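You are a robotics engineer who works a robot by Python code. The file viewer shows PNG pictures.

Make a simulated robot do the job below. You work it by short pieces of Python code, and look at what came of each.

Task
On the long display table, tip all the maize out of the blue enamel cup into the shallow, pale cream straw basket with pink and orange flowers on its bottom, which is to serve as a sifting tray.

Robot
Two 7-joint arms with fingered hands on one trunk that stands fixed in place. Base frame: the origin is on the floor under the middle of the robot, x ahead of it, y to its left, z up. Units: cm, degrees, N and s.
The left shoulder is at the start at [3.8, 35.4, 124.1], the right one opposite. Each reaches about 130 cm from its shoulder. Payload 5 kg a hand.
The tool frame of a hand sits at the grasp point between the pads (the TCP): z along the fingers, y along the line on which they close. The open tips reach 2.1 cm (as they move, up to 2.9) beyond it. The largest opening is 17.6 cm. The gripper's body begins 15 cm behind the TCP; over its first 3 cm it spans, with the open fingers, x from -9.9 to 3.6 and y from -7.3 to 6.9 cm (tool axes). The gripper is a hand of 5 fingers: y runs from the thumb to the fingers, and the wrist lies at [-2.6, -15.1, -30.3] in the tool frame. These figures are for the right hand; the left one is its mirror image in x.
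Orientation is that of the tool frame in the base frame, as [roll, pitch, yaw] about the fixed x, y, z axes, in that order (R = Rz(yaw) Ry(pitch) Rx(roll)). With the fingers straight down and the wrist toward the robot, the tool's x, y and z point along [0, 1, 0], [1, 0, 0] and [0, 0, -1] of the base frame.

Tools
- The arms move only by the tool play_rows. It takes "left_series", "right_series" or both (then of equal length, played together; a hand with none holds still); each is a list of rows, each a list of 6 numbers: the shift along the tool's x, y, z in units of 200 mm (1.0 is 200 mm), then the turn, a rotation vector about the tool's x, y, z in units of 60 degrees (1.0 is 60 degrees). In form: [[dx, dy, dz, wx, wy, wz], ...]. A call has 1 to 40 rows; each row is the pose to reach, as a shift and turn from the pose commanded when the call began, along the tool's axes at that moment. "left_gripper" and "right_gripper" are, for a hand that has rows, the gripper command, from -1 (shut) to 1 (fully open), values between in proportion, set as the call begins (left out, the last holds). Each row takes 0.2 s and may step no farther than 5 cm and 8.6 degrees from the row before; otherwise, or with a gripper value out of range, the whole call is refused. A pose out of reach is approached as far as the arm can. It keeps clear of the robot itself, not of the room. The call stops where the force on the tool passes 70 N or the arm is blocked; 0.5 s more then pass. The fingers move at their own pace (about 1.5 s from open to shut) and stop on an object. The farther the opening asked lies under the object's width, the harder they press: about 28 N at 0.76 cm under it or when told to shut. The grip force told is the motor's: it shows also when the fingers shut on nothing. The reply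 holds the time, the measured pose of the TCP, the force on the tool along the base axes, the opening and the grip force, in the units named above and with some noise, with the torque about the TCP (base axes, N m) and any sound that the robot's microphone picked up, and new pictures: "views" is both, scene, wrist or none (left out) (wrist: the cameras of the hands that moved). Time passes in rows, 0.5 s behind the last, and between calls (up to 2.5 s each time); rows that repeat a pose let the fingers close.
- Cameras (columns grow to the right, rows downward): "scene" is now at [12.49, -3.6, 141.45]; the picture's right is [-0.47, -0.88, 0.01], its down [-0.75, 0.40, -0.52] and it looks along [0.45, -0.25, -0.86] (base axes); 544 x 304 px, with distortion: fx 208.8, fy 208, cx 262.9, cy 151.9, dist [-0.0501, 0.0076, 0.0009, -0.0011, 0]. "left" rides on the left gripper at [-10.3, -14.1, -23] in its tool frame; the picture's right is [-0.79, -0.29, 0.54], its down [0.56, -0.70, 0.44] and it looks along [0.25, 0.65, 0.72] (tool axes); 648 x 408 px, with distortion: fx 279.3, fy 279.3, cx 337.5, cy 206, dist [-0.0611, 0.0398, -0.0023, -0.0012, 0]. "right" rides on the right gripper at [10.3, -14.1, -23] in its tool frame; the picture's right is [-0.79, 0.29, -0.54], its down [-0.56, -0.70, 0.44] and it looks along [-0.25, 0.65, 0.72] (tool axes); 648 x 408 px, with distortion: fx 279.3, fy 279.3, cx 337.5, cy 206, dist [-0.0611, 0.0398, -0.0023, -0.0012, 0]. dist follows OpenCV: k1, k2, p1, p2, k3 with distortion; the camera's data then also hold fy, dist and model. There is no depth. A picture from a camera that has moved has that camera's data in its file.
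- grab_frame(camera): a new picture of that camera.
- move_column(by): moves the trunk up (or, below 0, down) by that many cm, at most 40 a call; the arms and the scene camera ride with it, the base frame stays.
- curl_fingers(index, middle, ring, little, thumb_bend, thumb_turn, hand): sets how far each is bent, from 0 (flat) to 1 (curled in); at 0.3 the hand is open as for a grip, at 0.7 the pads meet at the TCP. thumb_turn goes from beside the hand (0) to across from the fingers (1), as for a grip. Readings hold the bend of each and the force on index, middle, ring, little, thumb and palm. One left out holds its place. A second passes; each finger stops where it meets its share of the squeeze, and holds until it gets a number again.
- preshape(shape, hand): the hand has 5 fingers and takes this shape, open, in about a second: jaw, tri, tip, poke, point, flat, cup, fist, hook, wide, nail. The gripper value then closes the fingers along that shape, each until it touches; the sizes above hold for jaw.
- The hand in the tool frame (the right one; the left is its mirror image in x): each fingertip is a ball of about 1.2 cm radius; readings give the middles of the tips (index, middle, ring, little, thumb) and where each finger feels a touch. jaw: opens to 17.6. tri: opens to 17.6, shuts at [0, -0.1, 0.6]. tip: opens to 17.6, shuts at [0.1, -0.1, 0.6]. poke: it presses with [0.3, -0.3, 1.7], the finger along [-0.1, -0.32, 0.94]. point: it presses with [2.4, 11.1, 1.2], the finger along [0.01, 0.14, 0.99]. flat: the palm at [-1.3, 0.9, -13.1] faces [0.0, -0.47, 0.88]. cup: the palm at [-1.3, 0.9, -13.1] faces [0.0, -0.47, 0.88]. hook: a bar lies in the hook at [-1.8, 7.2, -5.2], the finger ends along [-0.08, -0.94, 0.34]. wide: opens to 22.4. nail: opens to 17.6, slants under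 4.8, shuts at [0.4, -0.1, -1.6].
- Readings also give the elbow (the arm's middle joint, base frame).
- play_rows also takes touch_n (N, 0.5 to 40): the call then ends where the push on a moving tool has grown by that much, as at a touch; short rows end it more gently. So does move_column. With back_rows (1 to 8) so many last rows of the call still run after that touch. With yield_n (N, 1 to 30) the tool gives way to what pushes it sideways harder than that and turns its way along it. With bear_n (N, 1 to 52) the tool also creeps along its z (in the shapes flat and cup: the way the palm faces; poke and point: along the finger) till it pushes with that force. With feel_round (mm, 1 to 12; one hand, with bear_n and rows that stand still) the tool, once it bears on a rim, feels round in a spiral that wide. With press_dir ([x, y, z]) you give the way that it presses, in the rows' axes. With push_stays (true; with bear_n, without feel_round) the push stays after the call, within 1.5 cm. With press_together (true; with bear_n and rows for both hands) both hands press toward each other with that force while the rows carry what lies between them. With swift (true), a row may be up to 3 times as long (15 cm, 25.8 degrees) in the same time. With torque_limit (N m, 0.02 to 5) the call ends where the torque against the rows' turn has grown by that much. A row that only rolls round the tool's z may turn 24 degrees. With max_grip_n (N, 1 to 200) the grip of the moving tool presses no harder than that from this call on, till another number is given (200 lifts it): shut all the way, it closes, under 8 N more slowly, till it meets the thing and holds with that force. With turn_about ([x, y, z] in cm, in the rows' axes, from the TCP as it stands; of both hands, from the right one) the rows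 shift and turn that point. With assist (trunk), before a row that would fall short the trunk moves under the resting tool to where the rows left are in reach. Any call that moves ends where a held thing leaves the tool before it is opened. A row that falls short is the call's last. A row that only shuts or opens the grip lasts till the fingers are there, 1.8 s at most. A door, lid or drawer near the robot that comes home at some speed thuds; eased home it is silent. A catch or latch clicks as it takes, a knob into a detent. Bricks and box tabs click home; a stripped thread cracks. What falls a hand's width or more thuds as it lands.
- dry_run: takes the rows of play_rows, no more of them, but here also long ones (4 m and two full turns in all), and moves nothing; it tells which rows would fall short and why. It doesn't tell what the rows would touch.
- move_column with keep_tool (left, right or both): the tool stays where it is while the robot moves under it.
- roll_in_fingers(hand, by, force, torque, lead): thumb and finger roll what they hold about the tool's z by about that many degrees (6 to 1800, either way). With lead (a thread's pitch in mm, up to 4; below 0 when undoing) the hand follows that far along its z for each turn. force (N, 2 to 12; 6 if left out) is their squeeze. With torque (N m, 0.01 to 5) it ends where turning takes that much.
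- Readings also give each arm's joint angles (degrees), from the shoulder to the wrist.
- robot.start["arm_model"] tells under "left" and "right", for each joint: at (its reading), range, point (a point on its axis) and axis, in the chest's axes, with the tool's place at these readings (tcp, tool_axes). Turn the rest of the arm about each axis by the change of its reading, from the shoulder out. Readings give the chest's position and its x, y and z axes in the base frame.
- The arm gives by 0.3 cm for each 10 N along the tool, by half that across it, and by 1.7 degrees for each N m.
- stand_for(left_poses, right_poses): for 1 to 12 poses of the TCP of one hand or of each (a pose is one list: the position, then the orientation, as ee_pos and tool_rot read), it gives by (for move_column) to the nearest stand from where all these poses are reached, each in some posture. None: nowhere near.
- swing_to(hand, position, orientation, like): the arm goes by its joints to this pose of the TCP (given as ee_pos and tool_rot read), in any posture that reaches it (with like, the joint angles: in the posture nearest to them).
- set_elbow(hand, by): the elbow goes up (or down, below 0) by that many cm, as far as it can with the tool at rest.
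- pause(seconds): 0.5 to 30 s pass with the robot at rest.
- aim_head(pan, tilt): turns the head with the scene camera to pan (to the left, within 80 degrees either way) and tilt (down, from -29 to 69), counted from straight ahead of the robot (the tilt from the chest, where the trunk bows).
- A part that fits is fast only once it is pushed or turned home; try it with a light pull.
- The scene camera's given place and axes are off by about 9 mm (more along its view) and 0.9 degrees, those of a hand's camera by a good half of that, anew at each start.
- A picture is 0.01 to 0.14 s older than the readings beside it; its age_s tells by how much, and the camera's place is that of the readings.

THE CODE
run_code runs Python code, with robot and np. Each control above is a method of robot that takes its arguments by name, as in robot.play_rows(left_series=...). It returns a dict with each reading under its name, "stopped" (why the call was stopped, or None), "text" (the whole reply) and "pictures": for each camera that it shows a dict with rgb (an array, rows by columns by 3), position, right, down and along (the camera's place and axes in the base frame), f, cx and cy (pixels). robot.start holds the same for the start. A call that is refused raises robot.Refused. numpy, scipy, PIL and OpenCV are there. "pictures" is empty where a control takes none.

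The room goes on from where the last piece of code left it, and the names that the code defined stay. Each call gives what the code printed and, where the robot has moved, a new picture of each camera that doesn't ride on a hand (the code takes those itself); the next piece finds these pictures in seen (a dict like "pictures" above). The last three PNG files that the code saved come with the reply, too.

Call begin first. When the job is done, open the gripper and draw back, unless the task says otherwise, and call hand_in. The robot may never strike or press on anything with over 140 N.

Request:
begin()

```text
The code runs in /workdir/runs/start0.
clock: 0.0
left_ee_pos: [65.8, -8.58, 110.53]
left_tool_rot: [180.0, 0.0, 90.1]
left_force: [0.9, -0.3, -0.3]
left_ft_torque: [-0.02, 0.05, -0.03]
left_opening: 17.58
left_finger_force: 0.0
left_shape: jaw
left_bend: [0.3, 0.3, 0.3, 0.3, 0.3, 0.97]
left_finger forces: [0.0, 0.0, 0.0, 0.0, 0.0, 0.0]
left_fingertips: [[-1.1, 9.98, 0.59], [1.9, 10.04, 0.69], [4.77, 10.07, -0.02], [7.48, 9.81, -3.19], [-0.02, -10.09, 0.42]]
left_joint angles: [89.8, 4.1, -64.9, 106.4, 50.8, -116.7, 83.1]
left_elbow: [53.6, 35.51, 122.07]
right_ee_pos: [46.1, -58.52, 105.92]
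right_tool_rot: [-179.9, 0.2, 89.9]
right_force: [-0.2, 0.0, -0.8]
right_ft_torque: [0.0, -0.04, 0.01]
right_opening: 17.56
right_finger_force: 0.0
right_shape: jaw
right_bend: [0.3, 0.3, 0.3, 0.3, 0.3, 0.97]
right_finger forces: [0.1, 0.1, 0.1, 0.0, 0.0, 0.1]
right_fingertips: [[1.14, 10.04, 0.5], [-1.86, 10.03, 0.68], [-4.79, 10.12, 0.0], [-7.48, 9.82, -3.16], [-0.01, -10.13, 0.49]]
right_joint angles: [-1.7, 62.5, 46.4, 142.2, 77.2, -105.2, 31.0]
right_elbow: [4.56, -80.59, 103.3]
trunk travel left (down, up): [-40.0, 40.1]
chest position: [3.68, 0.0, 124.14]
chest axes: [[0.9964, -0.0001, -0.0843], [0.0001, 1.0, 0.0001], [0.0843, -0.0001, 0.9964]]
head pan, tilt: [-28.3, 58.1]
at 0 s; pictures: scene
```

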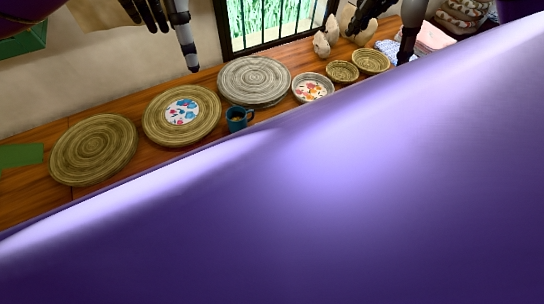

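```python
import cv2, json
from PIL import Image
print(robot.start.keys())
print(robot.start['arm_model'])
def save(p,name,s=2):
    im=Image.fromarray(p['rgb'].astype(np.uint8)); im=im.resize((int(im.width*s),int(im.height*s)),Image.LANCZOS); im.save(name)
p=robot.start['pictures']['scene']; print({k:v for k,v in p.items() if k!='rgb'})
save(p,'s.png',3)
for c in ['left','right']:
    r=robot.grab_frame(camera=c)
    q=r['pictures'][c]; print({k:v for k,v in q.items() if k!='rgb'})
    save(q,c+'.png',2)
```

```text
dict_keys(['stopped', 'text', 'clock', 'left_ee_pos', 'left_tool_rot', 'left_force', 'left_ft_torque', 'left_opening', 'left_finger_force', 'left_shape', 'left_bend', 'left_finger forces', 'left_fingertips', 'left_joint angles', 'left_elbow', 'right_ee_pos', 'right_tool_rot', 'right_force', 'right_ft_torque', 'right_opening', 'right_finger_force', 'right_shape', 'right_bend', 'right_finger forces', 'right_fingertips', 'right_joint angles', 'right_elbow', 'trunk travel left (down, up)', 'chest position', 'chest axes', 'head pan, tilt', 'pictures', 'arm_model'])
{'left': {'at': [89.81, 4.05, -64.94, 106.4, 50.84, -116.74, 83.06], 'range': [[-66.0, 170.0], [-23.0, 147.0], [-147.0, 147.0], [2.0, 144.0], [-164.0, 164.0], [-115.0, 115.0], [-172.0, 172.0]], 'point': [[0.23, 26.85, -0.06], [0.23, 35.42, -0.06], [15.17, 36.48, 0.1], [50.24, 35.63, 2.04], [50.51, 21.86, 8.48], [43.47, -5.92, 21.14], [47.2, -5.92, 17.09]], 'axis': [[0.0, -1.0, 0.0001], [-0.0109, 0.0001, 0.9999], [-0.9974, -0.0706, -0.0109], [0.0398, -0.4226, -0.9054], [0.2246, 0.8867, -0.404], [-0.7298, -0.1217, -0.6727], [-0.6777, -0.0006, 0.7353]], 'slides': [False, False, False, False, False, False, False], 'tcp': [61.46, -8.53, -7.49], 'tool_axes': [[-0.001, 1.0, -0.0001], [0.9951, 0.001, 0.0987],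 [0.0987, 0.0, -0.9951]]}, 'right': {'at': [-1.7, 62.53, 46.41, 142.25, 77.23, -105.18, 30.96], 'range': [[-66.0, 170.0], [-23.0, 147.0], [-147.0, 147.0], [2.0, 144.0], [-164.0, 164.0], [-115.0, 115.0], [-172.0, 172.0]], 'point': [[0.23, -26.83, -0.05], [0.23, -35.4, -0.05], [0.13, -48.69, -6.96], [2.45, -80.92, -20.75], [10.86, -76.56, -8.87], [24.45, -60.99, 14.68], [28.17, -61.01, 10.63]], 'axis': [[0.0, -1.0, 0.0001], [-0.9999, 0.0, 0.0154], [-0.0071, -0.8873, -0.4611], [-0.7148, -0.318, 0.6229], [0.4338, 0.497, 0.7515], [0.3769, -0.8577, 0.3497], [0.6762, -0.0032, -0.7367]], 'slides': [False, False, False, False, False, False, False], 'tcp': [42.39, -58.47, -13.99], 'tool_axes': [[0.0024, 1.0, -0.0021], [0.9953, -0.0022, 0.0967], [0.0967, -0.0024, -0.9953]]}}
{'position': array([ 12.49,  -3.6 , 141.45]), 'right': array([-0.4743, -0.8803,  0.0067]), 'down': array([-0.7547,  0.4027, -0.5179]), 'along': array([ 0.4533, -0.2507, -0.8554]), 'f': 208.8, 'cx': 262.9, 'cy': 151.9, 'fy': 208.0, 'dist': array([-0.0501,  0.0076,  0.0009, -0.0011,  0.    ]), 'model': 'radial', 'age_s': 0.04}
{'position': array([ 51.53, -18.77, 133.47]), 'right': array([-0.2861, -0.7919, -0.5396]), 'down': array([-0.7025,  0.5563, -0.4439]), 'along': array([ 0.6518,  0.2519, -0.7153]), 'f': 279.3, 'cx': 337.5, 'cy': 206.0, 'fy': 279.3, 'dist': array([-0.0611,  0.0398, -0.0023, -0.0012,  0.    ]), 'model': 'radial', 'age_s': 0.049}
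{'position': array([ 32.06, -47.97, 128.94]), 'right': array([ 0.2857, -0.7901,  0.5424]), 'down': array([-0.7044, -0.5569, -0.4402]), 'along': array([ 0.6498, -0.2562, -0.7156]), 'f': 279.3, 'cx': 337.5, 'cy': 206.0, 'fy': 279.3, 'dist': array([-0.0611,  0.0398, -0.0023, -0.0012,  0.    ]), 'model': 'radial', 'age_s': 0.024}
at 0 s; pictures: s.png, left.png, right.png
```

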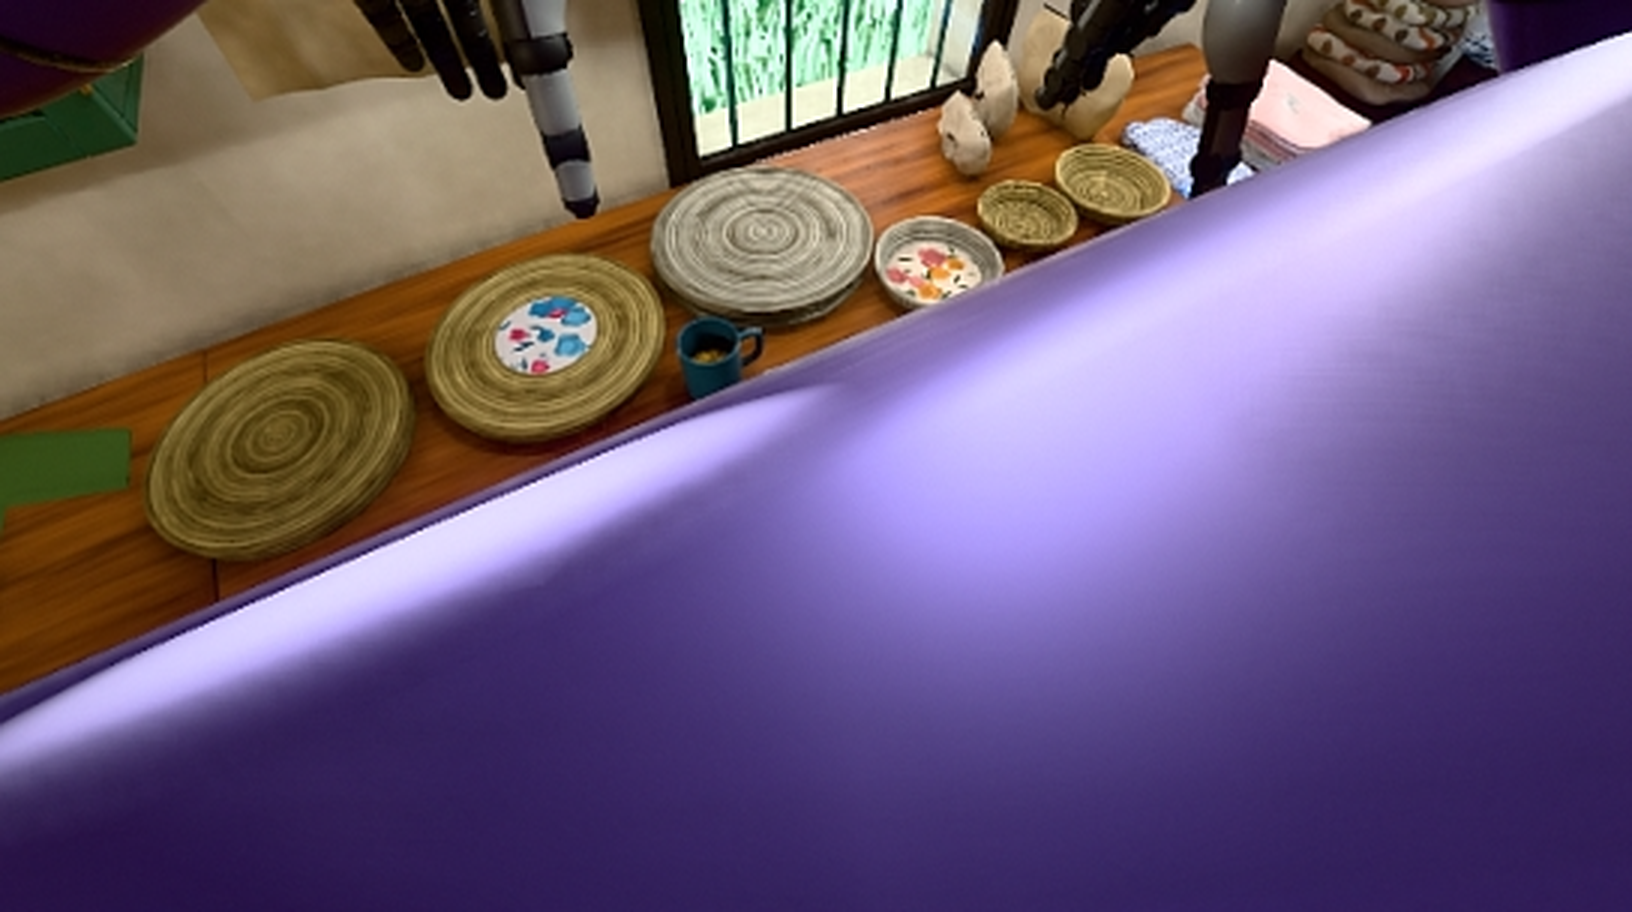

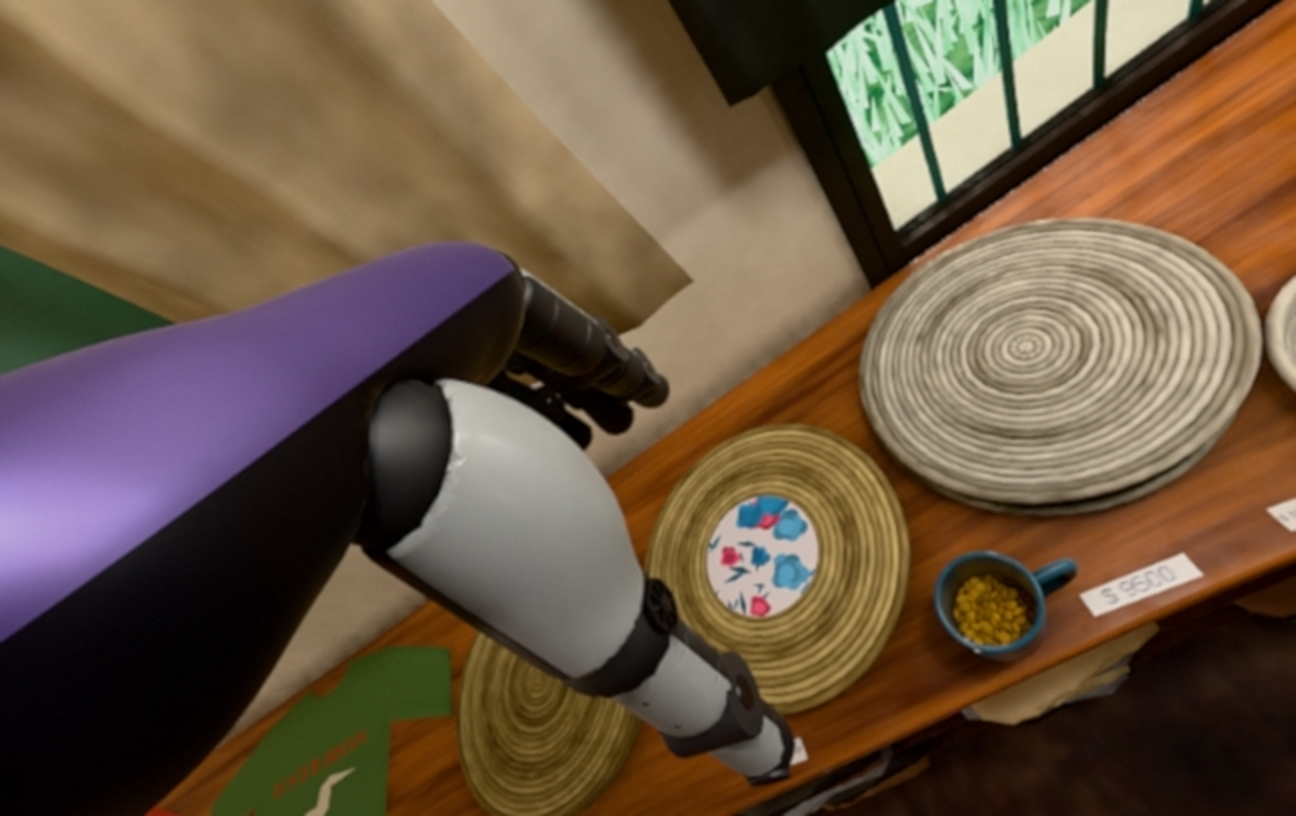

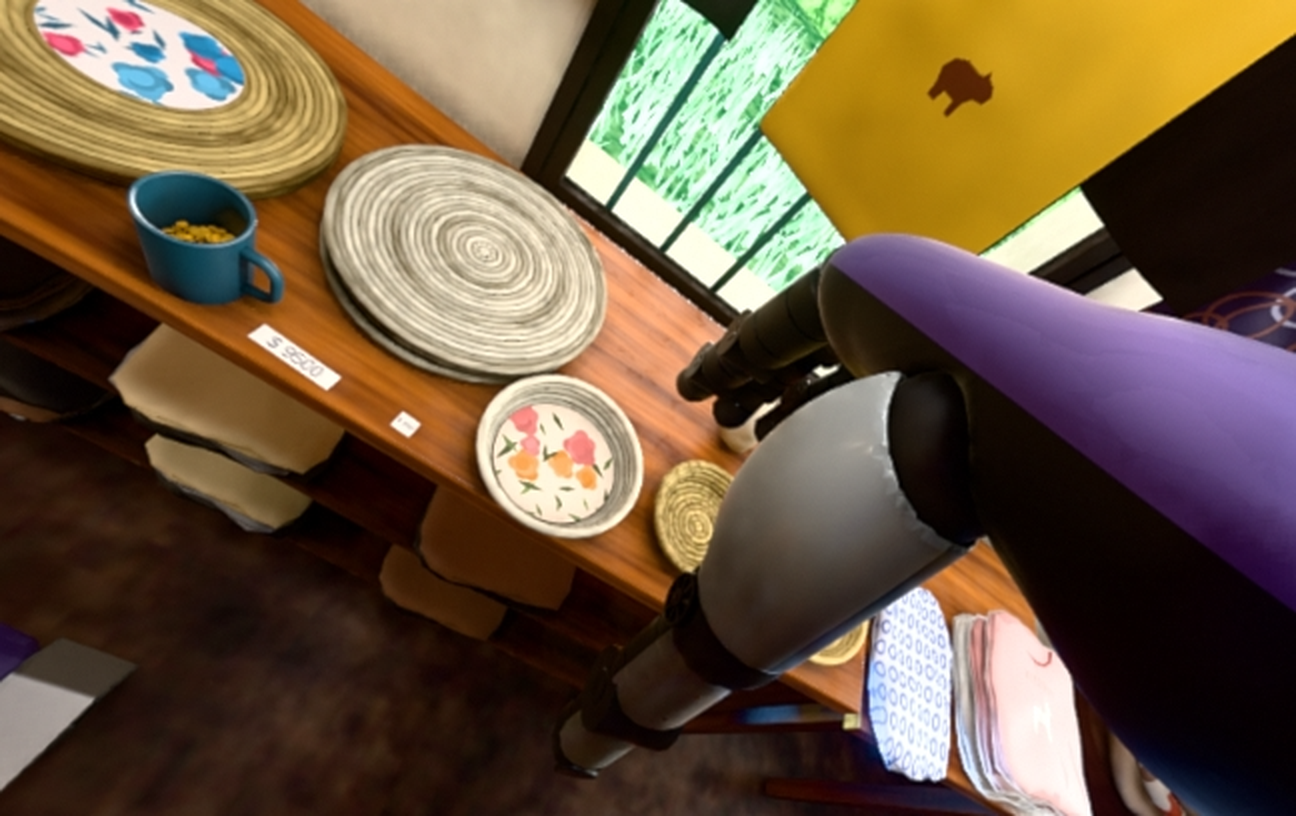

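```python
from scipy.spatial.transform import Rotation as Rot
S0=robot.start['pictures']['scene']
L0=robot.grab_frame(camera='left')['pictures']['left']
R0=robot.grab_frame(camera='right')['pictures']['right']
def Kof(p): return np.array([[p['f'],0,p['cx']],[0,p.get('fy',p['f']),p['cy']],[0,0,1.]])
def Mof(p): return np.array([p['right'],p['down'],p['along']],float)
def ray(p,u,v):
    n=cv2.undistortPointsIter(np.array([[[u,v]]],float),Kof(p),np.array(p['dist'],float),None,None,(cv2.TERM_CRITERIA_COUNT|cv2.TERM_CRITERIA_EPS,100,1e-9))[0,0]
    d=Mof(p).T@np.array([n[0],n[1],1]); return np.array(p['position'],float),d/np.linalg.norm(d)
def proj(p,X):
    X=np.atleast_2d(X).astype(float); c=(X-p['position'])@Mof(p).T
    return cv2.projectPoints(c,np.zeros(3),np.zeros(3),Kof(p),np.array(p['dist'],float))[0][:,0]
def tri(*obs):
    A=np.zeros((3,3));b=np.zeros(3);rs=[]
    for p,u,v in obs:
        o,d=ray(p,u,v);P=np.eye(3)-np.outer(d,d);A+=P;b+=P@o;rs.append((o,P))
    X=np.linalg.solve(A,b);return X.round(2),[round(float(np.linalg.norm(P@(X-o))),2) for o,P in rs]
def onz(p,u,v,z):
    o,d=ray(p,u,v);return (o+d*(z-o[2])/d[2]).round(2)
def h(u,s): return (u+.5)/s-.5
def o(p,u,v,s=2): return (p,h(u,s),h(v,s))
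print('cup rim',tri(o(S0,708,338,3),o(L0,991,602),o(R0,193,208)))
for a,b in [((1080,595),(263,323)),((1185,552),(341,378)),((1203,574),(327,390)),((1095,617),(248,335))]:
    print('label',tri(o(L0,*a),o(R0,*b)))
print('grey centre',tri(o(S0,764,232,3),o(L0,1027,346),o(R0,484,251)))
print('basket rim',tri(o(S0,939,263,3),o(R0,559,456)))
print('basket pink',tri(o(S0,932,257,3),o(R0,581,446)))
def crop(p,box,name,s=6):
    im=Image.fromarray(p['rgb'].astype(np.uint8)).crop(box); im=im.resize((im.width*s,im.height*s),Image.BICUBIC); im.save(name)
crop(L0,(440,250,600,360),'a.png',7)
crop(R0,(40,60,200,210),'b.png',7)
crop(R0,(210,160,360,290),'c.png',7)
```

```text
cup rim (array([ 61.55, -19.49,  84.16]), [0.61, 0.21, 0.68])
label (array([ 60.85, -25.71,  74.07]), [0.18, 0.18])
label (array([ 60.37, -34.09,  73.88]), [0.21, 0.21])
label (array([ 58.57, -33.9 ,  73.69]), [0.17, 0.17])
label (array([ 59.03, -25.59,  73.83]), [0.09, 0.09])
grey centre (array([ 80.89, -36.43,  79.66]), [0.56, 0.4, 0.53])
basket rim (array([ 62.64, -55.43,  80.47]), [0.49, 0.49])
basket pink (array([ 66.58, -57.47,  77.91]), [0.27, 0.27])
at 0 s; pictures: a.png, b.png, c.png
```

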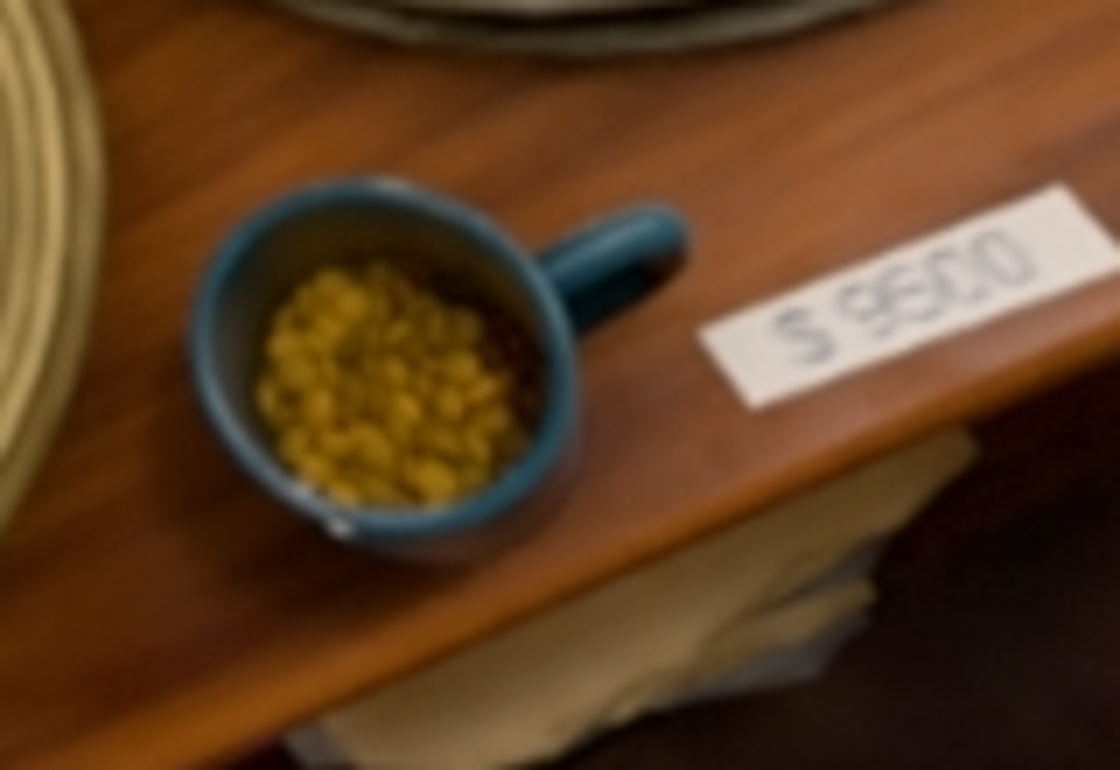

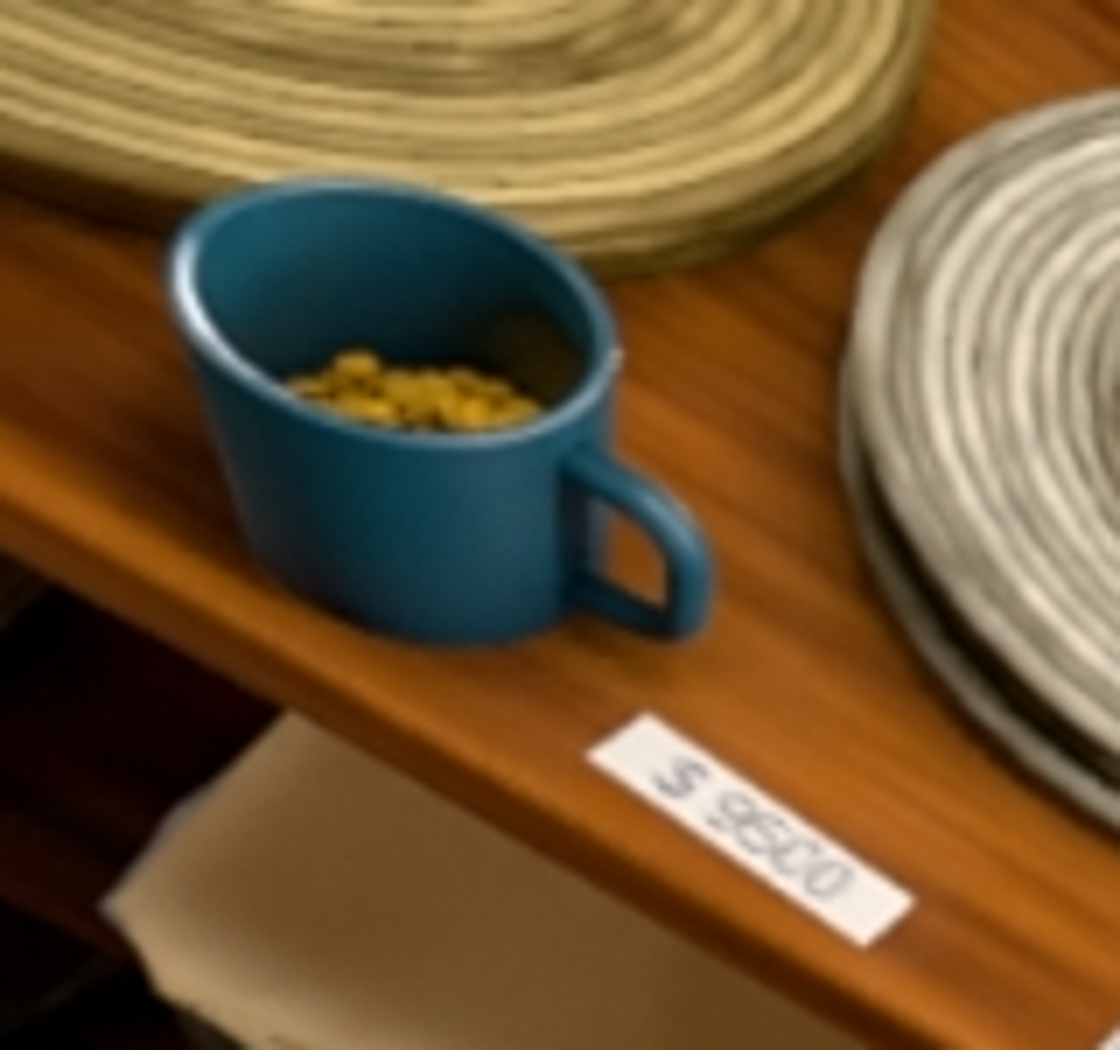

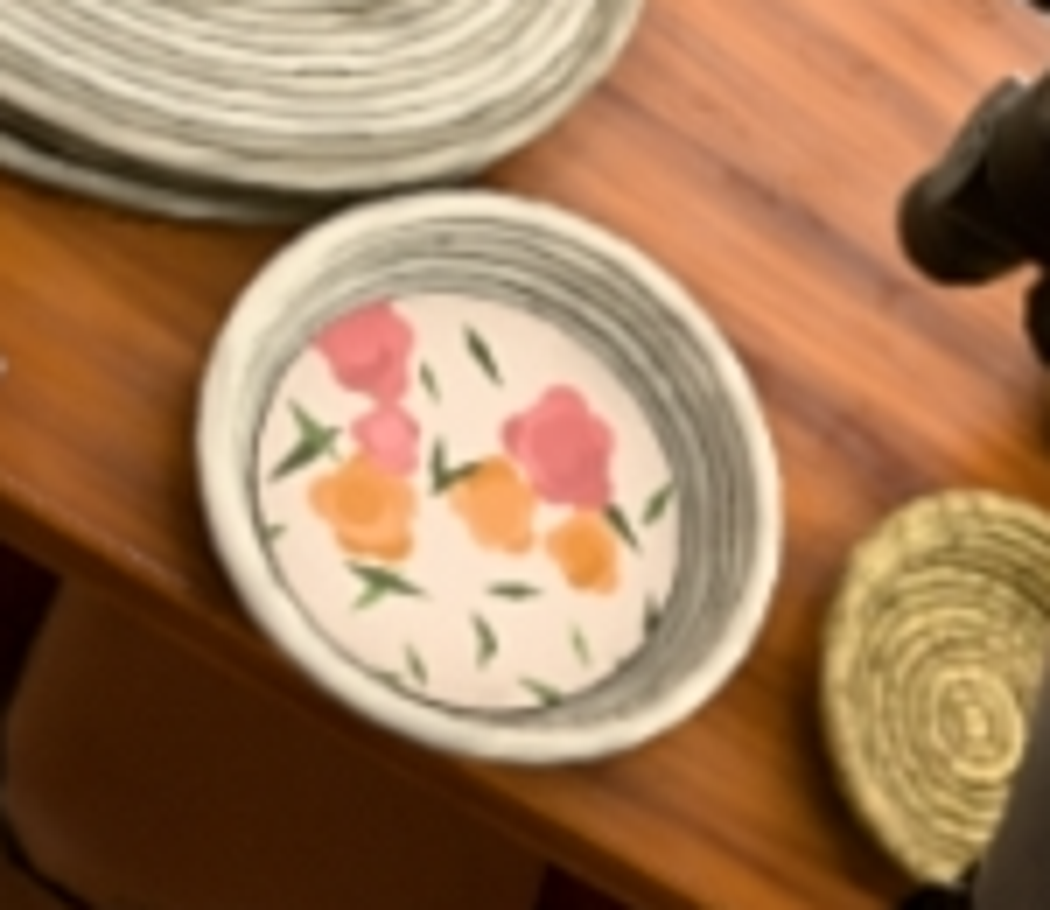

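```python
from scipy.optimize import least_squares
def cp(pts,org,s): return [((u+.5)/s-.5+org[0],(v+.5)/s-.5+org[1]) for u,v in pts]
def fitc(obs,x0,fixz=None):
    def res(x):
        z=x[2] if fixz is None else fixz
        r=[]
        for p,pts in obs:
            for u,v in pts:
                o_,d=ray(p,u,v);X=o_+d*(z-o_[2])/d[2]; r.append(np.hypot(X[0]-x[0],X[1]-x[1])-x[3])
        return r
    s=least_squares(res,x0); return s.x.round(2),np.std(s.fun).round(2)
cL=cp([(189,335),(215,250),(290,190),(365,175),(460,200),(540,265),(579,380),(555,460),(490,515),(410,535),(320,515),(230,440)],(440,250),7)
cR=cp([(170,270),(205,205),(330,175),(450,190),(560,250),(620,350),(590,410),(470,450),(350,435),(230,375)],(40,60),7)
print('cup',fitc([(L0,cL),(R0,cR)],[61,-19,84,4]))
bot=cp([(255,570),(330,615),(400,638),(480,645),(550,628)],(40,60),7)
print('cup bottom',fitc([(R0,bot)],[61,-19,74,4],fixz=74))
bR=cp([(197,440),(230,310),(330,215),(450,188),(600,228),(720,350),(782,510),(750,640),(650,735),(530,765),(380,725),(250,610)],(210,160),7)
for z in [78,79,80,81]: print('basket',z,fitc([(R0,bR)],[62,-55,80,8],fixz=z))
bB=cp([(258,470),(290,360),(420,292),(560,335),(650,420),(682,520),(640,645),(510,708),(370,670),(280,570)],(210,160),7)
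for z in [74.5,75,76]: print('basket bottom',z,fitc([(R0,bB)],[62,-55,80,8],fixz=z))
print('handle',tri((L0,*cp([(670,225)],(440,250),7)[0]),(R0,*cp([(690,540)],(40,60),7)[0])))
for q in [(0,213),(250,365),(450,480),(660,605),(850,712)]: print('edge R',onz(R0,h(q[0],2),h(q[1],2),74))
for q in [(760,795),(960,700),(1296,555)]: print('edge L',onz(L0,h(q[0],2),h(q[1],2),74))
for q in [(615,470),(860,295),(1290,5)]: print('back L',onz(L0,h(q[0],2),h(q[1],2),74))
g=[(h(u,2),h(v,2)) for u,v in [(860,370),(930,255),(1070,218),(1220,270),(1262,350),(1200,440),(1050,502),(920,470)]]
g2=[(h(u,2),h(v,2)) for u,v in [(323,220),(360,160),(430,145),(540,185),(607,290),(570,358),(490,375),(380,320)]]
print('grey',fitc([(L0,g),(R0,g2)],[80,-36,78,15]))
g=[(h(u,2),h(v,2)) for u,v in [(650,560),(700,460),(790,424),(880,465),(910,560),(870,660),(790,710)]]
g2=[(h(u,2),h(v,2)) for u,v in [(250,0),(320,60),(346,115),(320,165),(260,188),(110,170),(0,130)]]
print('tan',fitc([(L0,g),(R0,g2)],[80,-5,78,15]))
print('tan centre',tri(o(L0,760,556),o(R0,147,52),o(S0,545,335,3)))
```

```text
cup (array([ 62.19, -19.09,  82.44,   3.96]), np.float64(0.13))
cup bottom (array([ 62.47, -18.56,  73.9 ,   4.12]), np.float64(0.04))
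basket 78 (array([ 64.57, -56.26,  79.94,   9.49]), np.float64(0.1))
basket 79 (array([ 63.93, -56.1 ,  80.  ,   9.3 ]), np.float64(0.1))
basket 80 (array([ 63.3 , -55.94,  80.  ,   9.11]), np.float64(0.1))
basket 81 (array([ 62.66, -55.77,  79.99,   8.93]), np.float64(0.1))
basket bottom 74.5 (array([ 65.15, -56.47, -35.41,   7.19]), np.float64(0.08))
basket bottom 75 (array([ 64.84, -56.4 ,  79.89,   7.13]), np.float64(0.08))
basket bottom 76 (array([ 64.24, -56.24,  80.  ,   6.99]), np.float64(0.08))
handle (array([ 62.02, -25.92,  80.76]), [0.11, 0.11])
edge R [57.2  -7.73 74.  ]
edge R [ 56.45 -27.73  74.  ]
edge R [ 56.87 -48.11  74.  ]
edge R [ 56.73 -74.57  74.  ]
edge R [  56.91 -105.06   74.  ]
edge L [57.59  9.04 74.  ]
edge L [ 57.81 -12.4   74.  ]
edge L [ 57.51 -39.25  74.  ]
back L [103.2   14.68  74.  ]
back L [103.88 -28.41  74.  ]
back L [102.5  -79.74  74.  ]
grey (array([ 82.49, -36.3 ,  77.42,  16.65]), np.float64(0.29))
tan (array([77.92, -2.19, 77.08, 15.78]), np.float64(0.21))
tan centre (array([77.02, -2.28, 78.81]), [0.05, 0.62, 0.57])
at 0 s; pictures: none, as the robot has not moved
```

```python
def show(r,hand='right'):
    print('stop',r['stopped'],'| pos',r[hand+'_ee_pos'],'rot',r[hand+'_tool_rot'],'F',r[hand+'_force'],'T',r[hand+'_ft_torque'],'open',r[hand+'_opening'],'grip',r[hand+'_finger_force'])
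    print('   bend',r[hand+'_bend'],'ff',r[hand+'_finger forces'],'q',r[hand+'_joint angles'],'elbow',r[hand+'_elbow'])
    print('   tips',r[hand+'_fingertips'])
r=robot.preshape(shape='tri',hand='right'); show(r); print(r['text'])
r=robot.play_rows(right_series=[[0]*6]*3,right_gripper=0.3); show(r)
r=robot.play_rows(right_series=[[0]*6]*3,right_gripper=-0.1,views='wrist'); show(r)
save(r['pictures']['right'],'right.png',2)
```

```text
stop None | pos [46.04, -58.58, 105.89] rot [-179.8, 0.3, 89.7] F [0.1, 0.5, 0.4] T [0.01, -0.01, 0.01] open 17.4 grip 0.2
   bend [0.31, 0.3, 0.94, 0.92, 0.31, 0.97] ff [0.1, 0.0, 0.1, 0.0, 0.0, 0.0] q [-1.7, 62.6, 46.4, 142.3, 77.1, -105.3, 31.1] elbow [4.09, -81.14, 103.28]
   tips [[1.51, 9.85, 0.57], [-1.55, 10.02, 0.71], [-4.43, -1.18, -9.3], [-6.44, -1.64, -9.82], [-0.01, -10.13, 0.49]]
clock: 0.9
left_ee_pos: [65.66, -8.48, 110.53]
left_tool_rot: [180.0, 0.0, 90.1]
left_force: [-0.5, -0.1, 0.2]
left_ft_torque: [-0.05, -0.02, -0.02]
left_opening: 17.58
left_finger_force: 0.1
left_shape: jaw
left_bend: [0.3, 0.3, 0.3, 0.3, 0.3, 0.97]
left_finger forces: [0.0, 0.2, 0.0, 0.1, 0.0, 0.1]
left_fingertips: [[-1.1, 9.98, 0.59], [1.9, 10.04, 0.69], [4.77, 10.07, -0.02], [7.48, 9.81, -3.19], [-0.02, -10.09, 0.42]]
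left_joint angles: [89.8, 4.1, -64.9, 106.4, 50.9, -116.7, 83.0]
left_elbow: [53.94, 35.91, 122.05]
right_ee_pos: [46.04, -58.58, 105.89]
right_tool_rot: [-179.8, 0.3, 89.7]
right_force: [0.1, 0.5, 0.4]
right_ft_torque: [0.01, -0.01, 0.01]
right_opening: 17.4
right_finger_force: 0.2
right_shape: tri
right_bend: [0.31, 0.3, 0.94, 0.92, 0.31, 0.97]
right_finger forces: [0.1, 0.0, 0.1, 0.0, 0.0, 0.0]
right_fingertips: [[1.51, 9.85, 0.57], [-1.55, 10.02, 0.71], [-4.43, -1.18, -9.3], [-6.44, -1.64, -9.82], [-0.01, -10.13, 0.49]]
right_joint angles: [-1.7, 62.6, 46.4, 142.3, 77.1, -105.3, 31.1]
right_elbow: [4.09, -81.14, 103.28]
trunk travel left (down, up): [-40.0, 40.1]
chest position: [3.67, -0.01, 124.14]
chest axes: [[0.9964, -0.0001, -0.0843], [0.0001, 1.0, 0.0001], [0.0843, -0.0001, 0.9964]]
head pan, tilt: [-28.3, 58.1]
stop None | pos [45.91, -58.39, 106.09] rot [-179.9, 0.1, 89.9] F [-0.1, 0.3, -0.4] T [-0.05, -0.06, -0.05] open 11.44 grip 0.1
   bend [0.44, 0.44, 0.95, 0.96, 0.44, 0.99] ff [0.0, 0.0, 0.0, 0.0, 0.0, 0.0] q [-1.7, 62.4, 46.7, 142.4, 77.3, -105.5, 30.9] elbow [4.38, -80.89, 102.78]
   tips [[1.43, 6.83, 0.64], [-1.61, 7.03, 0.67], [-4.24, -1.24, -9.72], [-6.42, -1.44, -10.85], [-0.03, -7.11, 0.55]]
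stop None | pos [45.92, -58.4, 106.08] rot [-179.8, 0.2, 89.9] F [-0.3, -1.0, 0.5] T [-0.03, 0.03, -0.02] open 7.87 grip 0.0
   bend [0.52, 0.52, 0.95, 0.96, 0.52, 1.0] ff [0.0, 0.1, 0.1, 0.0, 0.0, 0.0] q [-1.7, 62.4, 46.7, 142.4, 77.4, -105.5, 31.0] elbow [3.96, -80.78, 103.15]
   tips [[1.49, 5.24, 0.67], [-1.57, 5.29, 0.71], [-4.24, -1.24, -9.72], [-6.42, -1.44, -10.85], [0.13, -5.24, 0.55]]
at 5 s; pictures: scene, right.png
```

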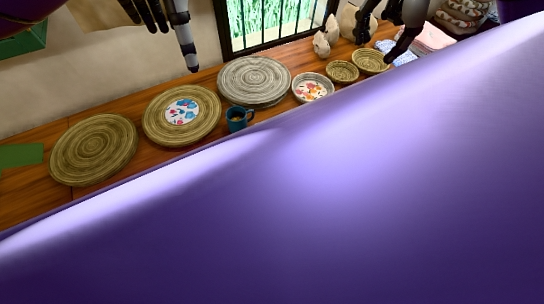

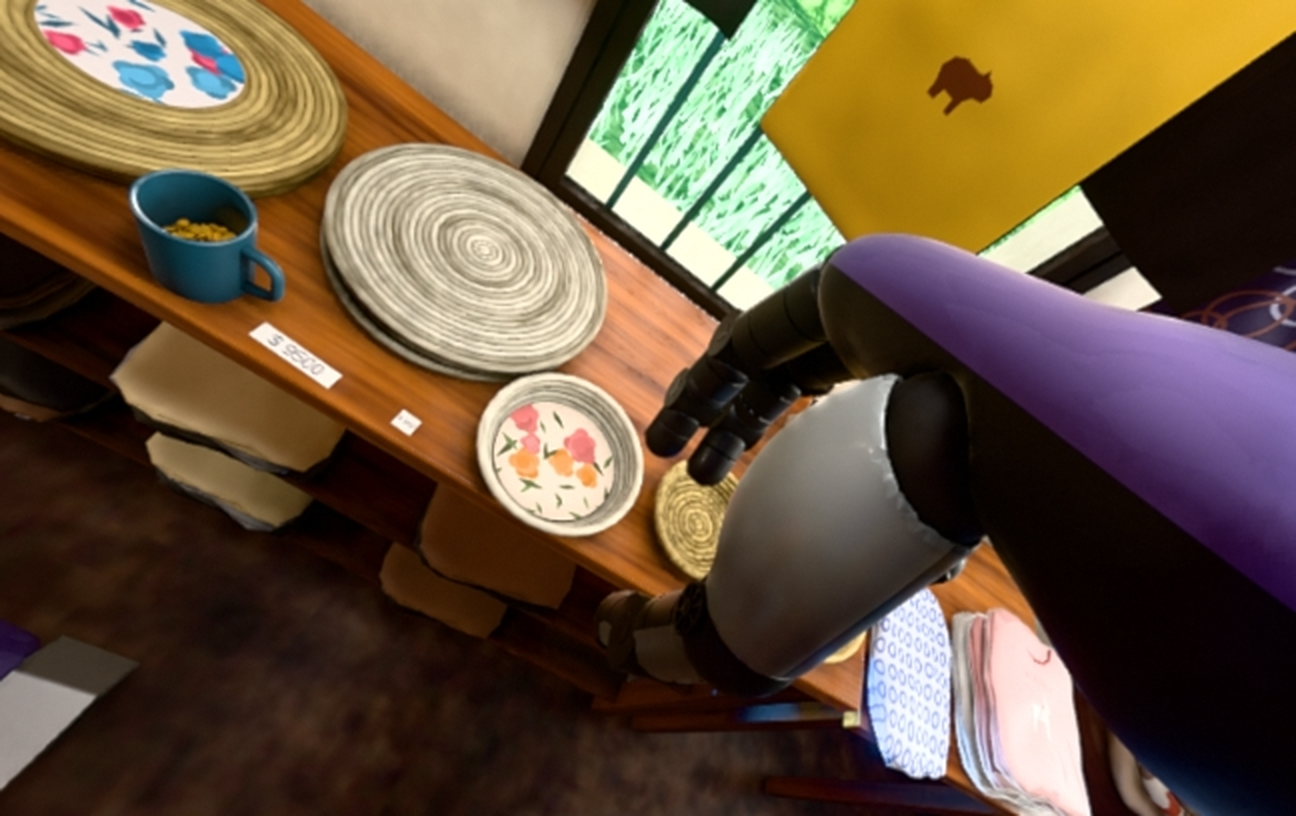

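```python
AM=robot.start['arm_model']
def state():
    return robot.grab_frame(camera='scene')
def fk(hand,q,chest=None):
    m=AM[hand]; Rm=np.eye(3); t=np.zeros(3); pts=[]
    for i in range(7):
        a=np.array(m['axis'][i]);p=np.array(m['point'][i]); pts.append(Rm@p+t)
        Ri=Rot.from_rotvec(a/np.linalg.norm(a)*np.radians(q[i]-m['at'][i])).as_matrix()
        t=t+Rm@(p-Ri@p); Rm=Rm@Ri
    P=Rm@np.array(m['tcp'])+t; R=Rm@np.array(m['tool_axes']).T
    cp_,ca=chest if chest is not None else CH
    return cp_+ca@P, ca@R, [cp_+ca@x for x in pts]
CH=(np.array(r['chest position']),np.array(r['chest axes']).T)
print(fk('right',r['right_joint angles'])[:2])
def ik(hand,P,R,q0,w=0.02):
    rg=np.array(AM[hand]['range']); q0=np.clip(q0,rg[:,0]+1,rg[:,1]-1)
    mid=rg.mean(1);half=(rg[:,1]-rg[:,0])/2
    def res(q):
        p,Rr,_=fk(hand,q)
        return np.r_[p-P,Rot.from_matrix(Rr@R.T).as_rotvec()*40,w*(q-q0)*0.2,0.3*((q-mid)/half)**4]
    s=least_squares(res,q0,bounds=(rg[:,0],rg[:,1])); return s.x,np.linalg.norm(s.fun[:6])
def graspR(a,th):
    a=np.radians(a);th=np.radians(th)
    f=np.array([np.cos(a),np.sin(a),0]);u=np.array([0,0,1.])
    z=f*np.cos(th)-u*np.sin(th); x=f*np.sin(th)+u*np.cos(th); return np.c_[x,np.cross(z,x),z]
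CUP=np.array([62.3,-18.9,74.]); BAS=np.array([64.6,-56.3,78.3])
np.set_printoptions(precision=1,suppress=True,linewidth=160)
HP={'cam':[10.3,-14.1,-23],'wrist':[-2.6,-15.1,-30.3],'thumbbase':[2,-8,-12],'thumb':[0,-5.2,.5],'palm':[-8,-4,-18],'little':[-7.5,8,-3],'ring':[-4.8,8,0]}
def pourpose(a,th,beta,phi,lip,dyaw=0,hl=3.2):
    R0_=graspR(a+dyaw,th); ang=np.radians(a+dyaw+90-beta); p=np.array([np.cos(ang),np.sin(ang),0])
    Rt=Rot.from_rotvec(np.cross([0,0,1],p)*np.radians(phi)).as_matrix()
    return np.array(lip)-Rt@(p*4+np.array([0,0,hl])),Rt@R0_
for a,th,beta,dyaw in [(60,45,60,0),(60,45,45,0),(60,45,45,-20),(60,45,60,20),(60,45,30,-20)]:
    print('==',a,th,beta,dyaw)
    q=np.array(r['right_joint angles'])
    q,e=ik('right',CUP+[0,0,5.3],graspR(a,th),q); print('grasp',q,round(e,2),fk('right',q)[2][3])
    for phi in [0,30,60,90,110,130,145]:
        P,R=pourpose(a,th,beta,phi,BAS+[0,0,4+max(0,90-phi)/90*8],dyaw)
        q,e=ik('right',P,R,q); print(phi,q,round(e,2),'elb',fk('right',q)[2][3],*[(k,P+R@np.array(HP[k])) for k in ['cam','wrist','thumbbase']])
```

```text
(array([ 44.51088205, -58.48404741, 106.65412537]), array([[ 0.00329168,  0.99987705,  0.01150443],
       [ 0.99999738, -0.00318816, -0.00238954],
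       [-0.00227466,  0.01150696, -0.99988006]]))
== 60 45 60 0
grasp [ -5.3   6.9  -9.4 136.8   5.5 -70.7  59.9] 0.01 [ -0.6 -40.8  74.5]
0 [ -2.6  30.8  34.  119.5  58.1 -73.9  38. ] 0.0 elb [  2.1 -62.7  82.2] ('cam', array([ 47.9, -61. , 110.6])) ('wrist', array([ 39.9, -72.9, 106.7])) ('thumbbase', array([ 54.1, -62.4,  97. ]))
30 [ -4.5  36.6  23.9 130.2  32.7 -73.9  37.4] 0.0 elb [  1.4 -66.4  84.8] ('cam', array([ 47.9, -50.2, 107.6])) ('wrist', array([ 39.9, -62.5, 110.1])) ('thumbbase', array([ 54.1, -58.3,  96.5]))
60 [ -2.7  38.    6.5 136.7   0.1 -77.9  32.5] 0.0 elb [  3.  -66.5  84.9] ('cam', array([ 47.9, -41. ,  99.2])) ('wrist', array([ 39.9, -50.4, 107.5])) ('thumbbase', array([ 54.1, -53.6,  93.6]))
90 [ -1.7  33.9 -12.1 134.3 -35.9 -76.7  22.1] 0.0 elb [  3.3 -62.6  82. ] ('cam', array([ 47.9, -36. ,  87. ])) ('wrist', array([ 39.9, -39.9,  98.9])) ('thumbbase', array([ 54.1, -49.6,  88.4]))
110 [ -1.8  31.5 -20.7 129.1 -56.9 -73.6  16.1] 0.0 elb [  2.9 -60.4  80.7] ('cam', array([ 47.9, -35.6,  79.8])) ('wrist', array([ 39.9, -35.2,  92.3])) ('thumbbase', array([ 54.1, -47.9,  85.8]))
130 [ -2.1  31.4 -27.1 121.3 -75.6 -70.8  13.4] 0.0 elb [  2.5 -60.   80.5] ('cam', array([ 47.9, -37.7,  72.8])) ('wrist', array([ 39.9, -33.1,  84.5])) ('thumbbase', array([ 54.1, -47.2,  82.7]))
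145 [ -2.   32.2 -30.5 114.5 -87.9 -69.5  12.3] 0.0 elb [  2.5 -60.4  80.7] ('cam', array([ 47.9, -40.8,  68.3])) ('wrist', array([ 39.9, -33.3,  78.4])) ('thumbbase', array([ 54.1, -47.4,  80.3]))
== 60 45 45 0
grasp [ -5.3   6.9  -9.4 136.8   5.5 -70.7  59.9] 0.01 [ -0.6 -40.8  74.5]
0 [ -1.5  31.1  32.8 118.6  57.5 -73.6  38.3] 0.0 elb [  3.  -62.9  82.2] ('cam', array([ 48.9, -60.9, 110.6])) ('wrist', array([ 40.9, -72.8, 106.7])) ('thumbbase', array([ 55.2, -62.3,  97. ]))
30 [ -6.4  30.5  26.8 129.2  34.  -64.5  30.3] 0.0 elb [ -0.5 -62.1  82. ] ('cam', array([ 46.3, -51. , 105.4])) ('wrist', array([ 38.5, -63.6, 106.7])) ('thumbbase', array([ 54.2, -58.6,  95.1]))
60 [-11.2  24.2  17.8 135.2   4.5 -52.   19.7] 0.0 elb [ -4.6 -56.9  79.6] ('cam', array([ 44.3, -43.7,  95.5])) ('wrist', array([ 36. , -54.3, 101.6])) ('thumbbase', array([ 53.2, -55.1,  91.2]))
90 [-16.2  12.3  11.  132.3 -27.7 -28.9   9.9] 0.0 elb [ -9.6 -46.7  77.2] ('cam', array([ 43.6, -40.9,  82.7])) ('wrist', array([ 34.2, -47.5,  92.1])) ('thumbbase', array([ 52.6, -52.6,  85.6]))
110 [-16.8  -1.   14.  127.3 -46.2  -6.5   2.3] 0.0 elb [-10.5 -35.4  76.1] ('cam', array([ 43.9, -41.9,  75.7])) ('wrist', array([ 33.5, -45.2,  85.9])) ('thumbbase', array([ 52.4, -51.9,  83.2]))
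130 [-15.2 -10.4  19.9 119.8 -37.7  17.7 -27.3] 0.01 elb [ -9.1 -27.6  76.4] ('cam', array([ 44.7, -45.2,  69.5])) ('wrist', array([ 33.5, -45.1,  79.3])) ('thumbbase', array([ 52.4, -52. ,  80.6]))
145 [-15.4  -7.3  19.3 113.3 -28.2  29.8 -47.9] 0.0 elb [ -9.3 -30.3  76.1] ('cam', array([ 45.7, -49. ,  65.9])) ('wrist', array([ 33.9, -46.5,  74.5])) ('thumbbase', array([ 52.6, -52.7,  78.7]))
== 60 45 45 -20
grasp [ -5.3   6.9  -9.4 136.8   5.5 -70.7  59.9] 0.01 [ -0.6 -40.8  74.5]
0 [ -5.5  24.8  30.4 130.9  33.7 -73.9  60.1] 0.0 elb [ -0.3 -58.1  79.6] ('cam', array([ 48.3, -55.3, 110.6])) ('wrist', array([ 36.7, -63.7, 106.7])) ('thumbbase', array([ 53.7, -58.7,  97. ]))
30 [ -6.1  28.5  17.2 136.8   5.4 -74.9  54.4] 0.0 elb [ -0.2 -60.2  80.8] ('cam', array([ 49.2, -45.1, 105.4])) ('wrist', array([ 37.6, -54.2, 106.7])) ('thumbbase', array([ 54. , -54.9,  95.1]))
60 [ -5.7  28.    0.8 136.9 -26.9 -73.7  45.1] 0.0 elb [  0.1 -58.9  80. ] ('cam', array([ 49.9, -37.5,  95.5])) ('wrist', array([ 38.4, -44.7, 101.6])) ('thumbbase', array([ 54.3, -51.3,  91.2]))
90 [ -6.3  27.7 -13.5 129.7 -58.5 -69.2  39.3] 0.0 elb [ -0.6 -57.9  79.6] ('cam', array([ 50.1, -34.6,  82.7])) ('wrist', array([ 39. , -37.6,  92.1])) ('thumbbase', array([ 54.6, -48.7,  85.6]))
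110 [ -6.   28.5 -20.  123.5 -75.8 -67.2  35.4] 0.0 elb [ -0.5 -58.2  79.7] ('cam', array([ 50. , -35.7,  75.7])) ('wrist', array([ 39.2, -35.3,  85.9])) ('thumbbase', array([ 54.6, -48. ,  83.2]))
130 [ -5.4  30.8 -25.2 116.2 -90.6 -66.3  32.1] 0.0 elb [  0.  -59.6  80.4] ('cam', array([ 49.7, -39.1,  69.5])) ('wrist', array([ 39.2, -35.2,  79.3])) ('thumbbase', array([ 54.6, -48.1,  80.6]))
145 [ -4.6  33.3 -28.5 110.6 -99.9 -66.1  29.3] 0.0 elb [  0.7 -61.3  81.4] ('cam', array([ 49.4, -42.9,  65.9])) ('wrist', array([ 39.1, -36.6,  74.5])) ('thumbbase', array([ 54.6, -48.8,  78.7]))
== 60 45 60 20
grasp [ -5.3   6.9  -9.4 136.8   5.5 -70.7  59.9] 0.01 [ -0.6 -40.8  74.5]
0 [  7.3  34.9  31.2 104.4  73.8 -82.7  17.1] 0.0 elb [  9.3 -65.5  84.5] ('cam', array([ 50.5, -66.5, 110.6])) ('wrist', array([ 47.1, -80.3, 106.7])) ('thumbbase', array([ 56.9, -65.6,  97. ]))
30 [  0.3  37.4  27.4 119.5  55.4 -72.4  11.2] 0.0 elb [  4.7 -67.1  85.3] ('cam', array([ 46.8, -56.3, 107.6])) ('wrist', array([ 43.5, -70.6, 110.1])) ('thumbbase', array([ 55.4, -61.7,  96.5]))
60 [ -5.8  33.8  20.4 132.   27.1 -63.5   4.4] 0.0 elb [  0.3 -64.2  83.3] ('cam', array([ 43.7, -47.7,  99.2])) ('wrist', array([ 39.4, -59.2, 107.5])) ('thumbbase', array([ 53.8, -57.3,  93.6]))
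90 [-12.5  23.6  10.2 135.9  -7.5 -47.3  -6.3] 0.0 elb [ -5.6 -56.   79.4] ('cam', array([ 41.9, -42.9,  87. ])) ('wrist', array([ 35.8, -49.4,  98.9])) ('thumbbase', array([ 52.5, -53.6,  88.4]))
110 [-16.4  15.    6.2 133.3 -31.1 -31.1 -11. ] 0.0 elb [ -9.5 -48.7  77.7] ('cam', array([ 41.8, -42.5,  79.8])) ('wrist', array([ 34.2, -44.9,  92.3])) ('thumbbase', array([ 51.9, -52. ,  85.8]))
130 [-17.4  -3.1  12.  126.4 -48.9  -3.3 -21.3] 0.01 elb [-11.  -33.4  76.3] ('cam', array([ 42.5, -44.5,  72.8])) ('wrist', array([ 33.4, -42.9,  84.5])) ('thumbbase', array([ 51.7, -51.4,  82.7]))
145 [-16.  -11.1  17.7 119.3 -38.   17.1 -47.8] 0.01 elb [ -9.7 -26.9  76.6] ('cam', array([ 43.6, -47.4,  68.3])) ('wrist', array([ 33.5, -43.1,  78.4])) ('thumbbase', array([ 51.7, -51.6,  80.3]))
== 60 45 30 -20
grasp [ -5.3   6.9  -9.4 136.8   5.5 -70.7  59.9] 0.01 [ -0.6 -40.8  74.5]
0 [ -4.3  25.1  29.4 129.9  33.  -73.9  60.3] 0.0 elb [  0.7 -58.2  79.6] ('cam', array([ 49.4, -55.2, 110.6])) ('wrist', array([ 37.8, -63.6, 106.7])) ('thumbbase', array([ 54.7, -58.7,  97. ]))
30 [ -9.2  23.1  19.9 135.3   5.  -62.   51.8] 0.0 elb [ -3.2 -56.1  79. ] ('cam', array([ 47.7, -45.7, 103.4])) ('wrist', array([ 36.3, -55.2, 103.1])) ('thumbbase', array([ 54.1, -55.3,  93.7]))
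60 [-14.2  16.7  10.9 134.1 -28.3 -43.8  45.9] 0.0 elb [ -7.6 -50.4  77.7] ('cam', array([ 46.6, -39.7,  91.9])) ('wrist', array([ 35.1, -48.4,  95.4])) ('thumbbase', array([ 53.7, -52.6,  88.8]))
90 [-13.2 -10.3  19.6 125.4 -58.1  -3.3  32.4] 0.01 elb [ -7.4 -27.7  75.9] ('cam', array([ 46.5, -38.8,  78.6])) ('wrist', array([ 34.5, -45. ,  84.9])) ('thumbbase', array([ 53.5, -51.5,  82.9]))
110 [-11.4 -16.7  25.1 118.9 -36.8  19.7  -7.5] 0.01 elb [ -5.7 -22.6  76.7] ('cam', array([ 46.9, -41.3,  71.8])) ('wrist', array([ 34.5, -45.1,  79.1])) ('thumbbase', array([ 53.5, -51.7,  80.6]))
130 [-13.   -9.7  22.3 111.4 -24.6  34.  -33. ] 0.0 elb [ -7.3 -28.4  75.8] ('cam', array([ 47.7, -45.9,  66.4])) ('wrist', array([ 34.9, -47.1,  73.7])) ('thumbbase', array([ 53.7, -52.6,  78.5]))
145 [-13.6  -2.5  19.3 105.8 -20.3  42.8 -47.4] 0.0 elb [ -7.9 -34.4  75.4] ('cam', array([ 48.5, -50.4,  63.5])) ('wrist', array([ 35.3, -49.8,  70.3])) ('thumbbase', array([ 53.9, -53.8,  77.2]))
at 5 s; pictures: none, as the robot has not moved
```

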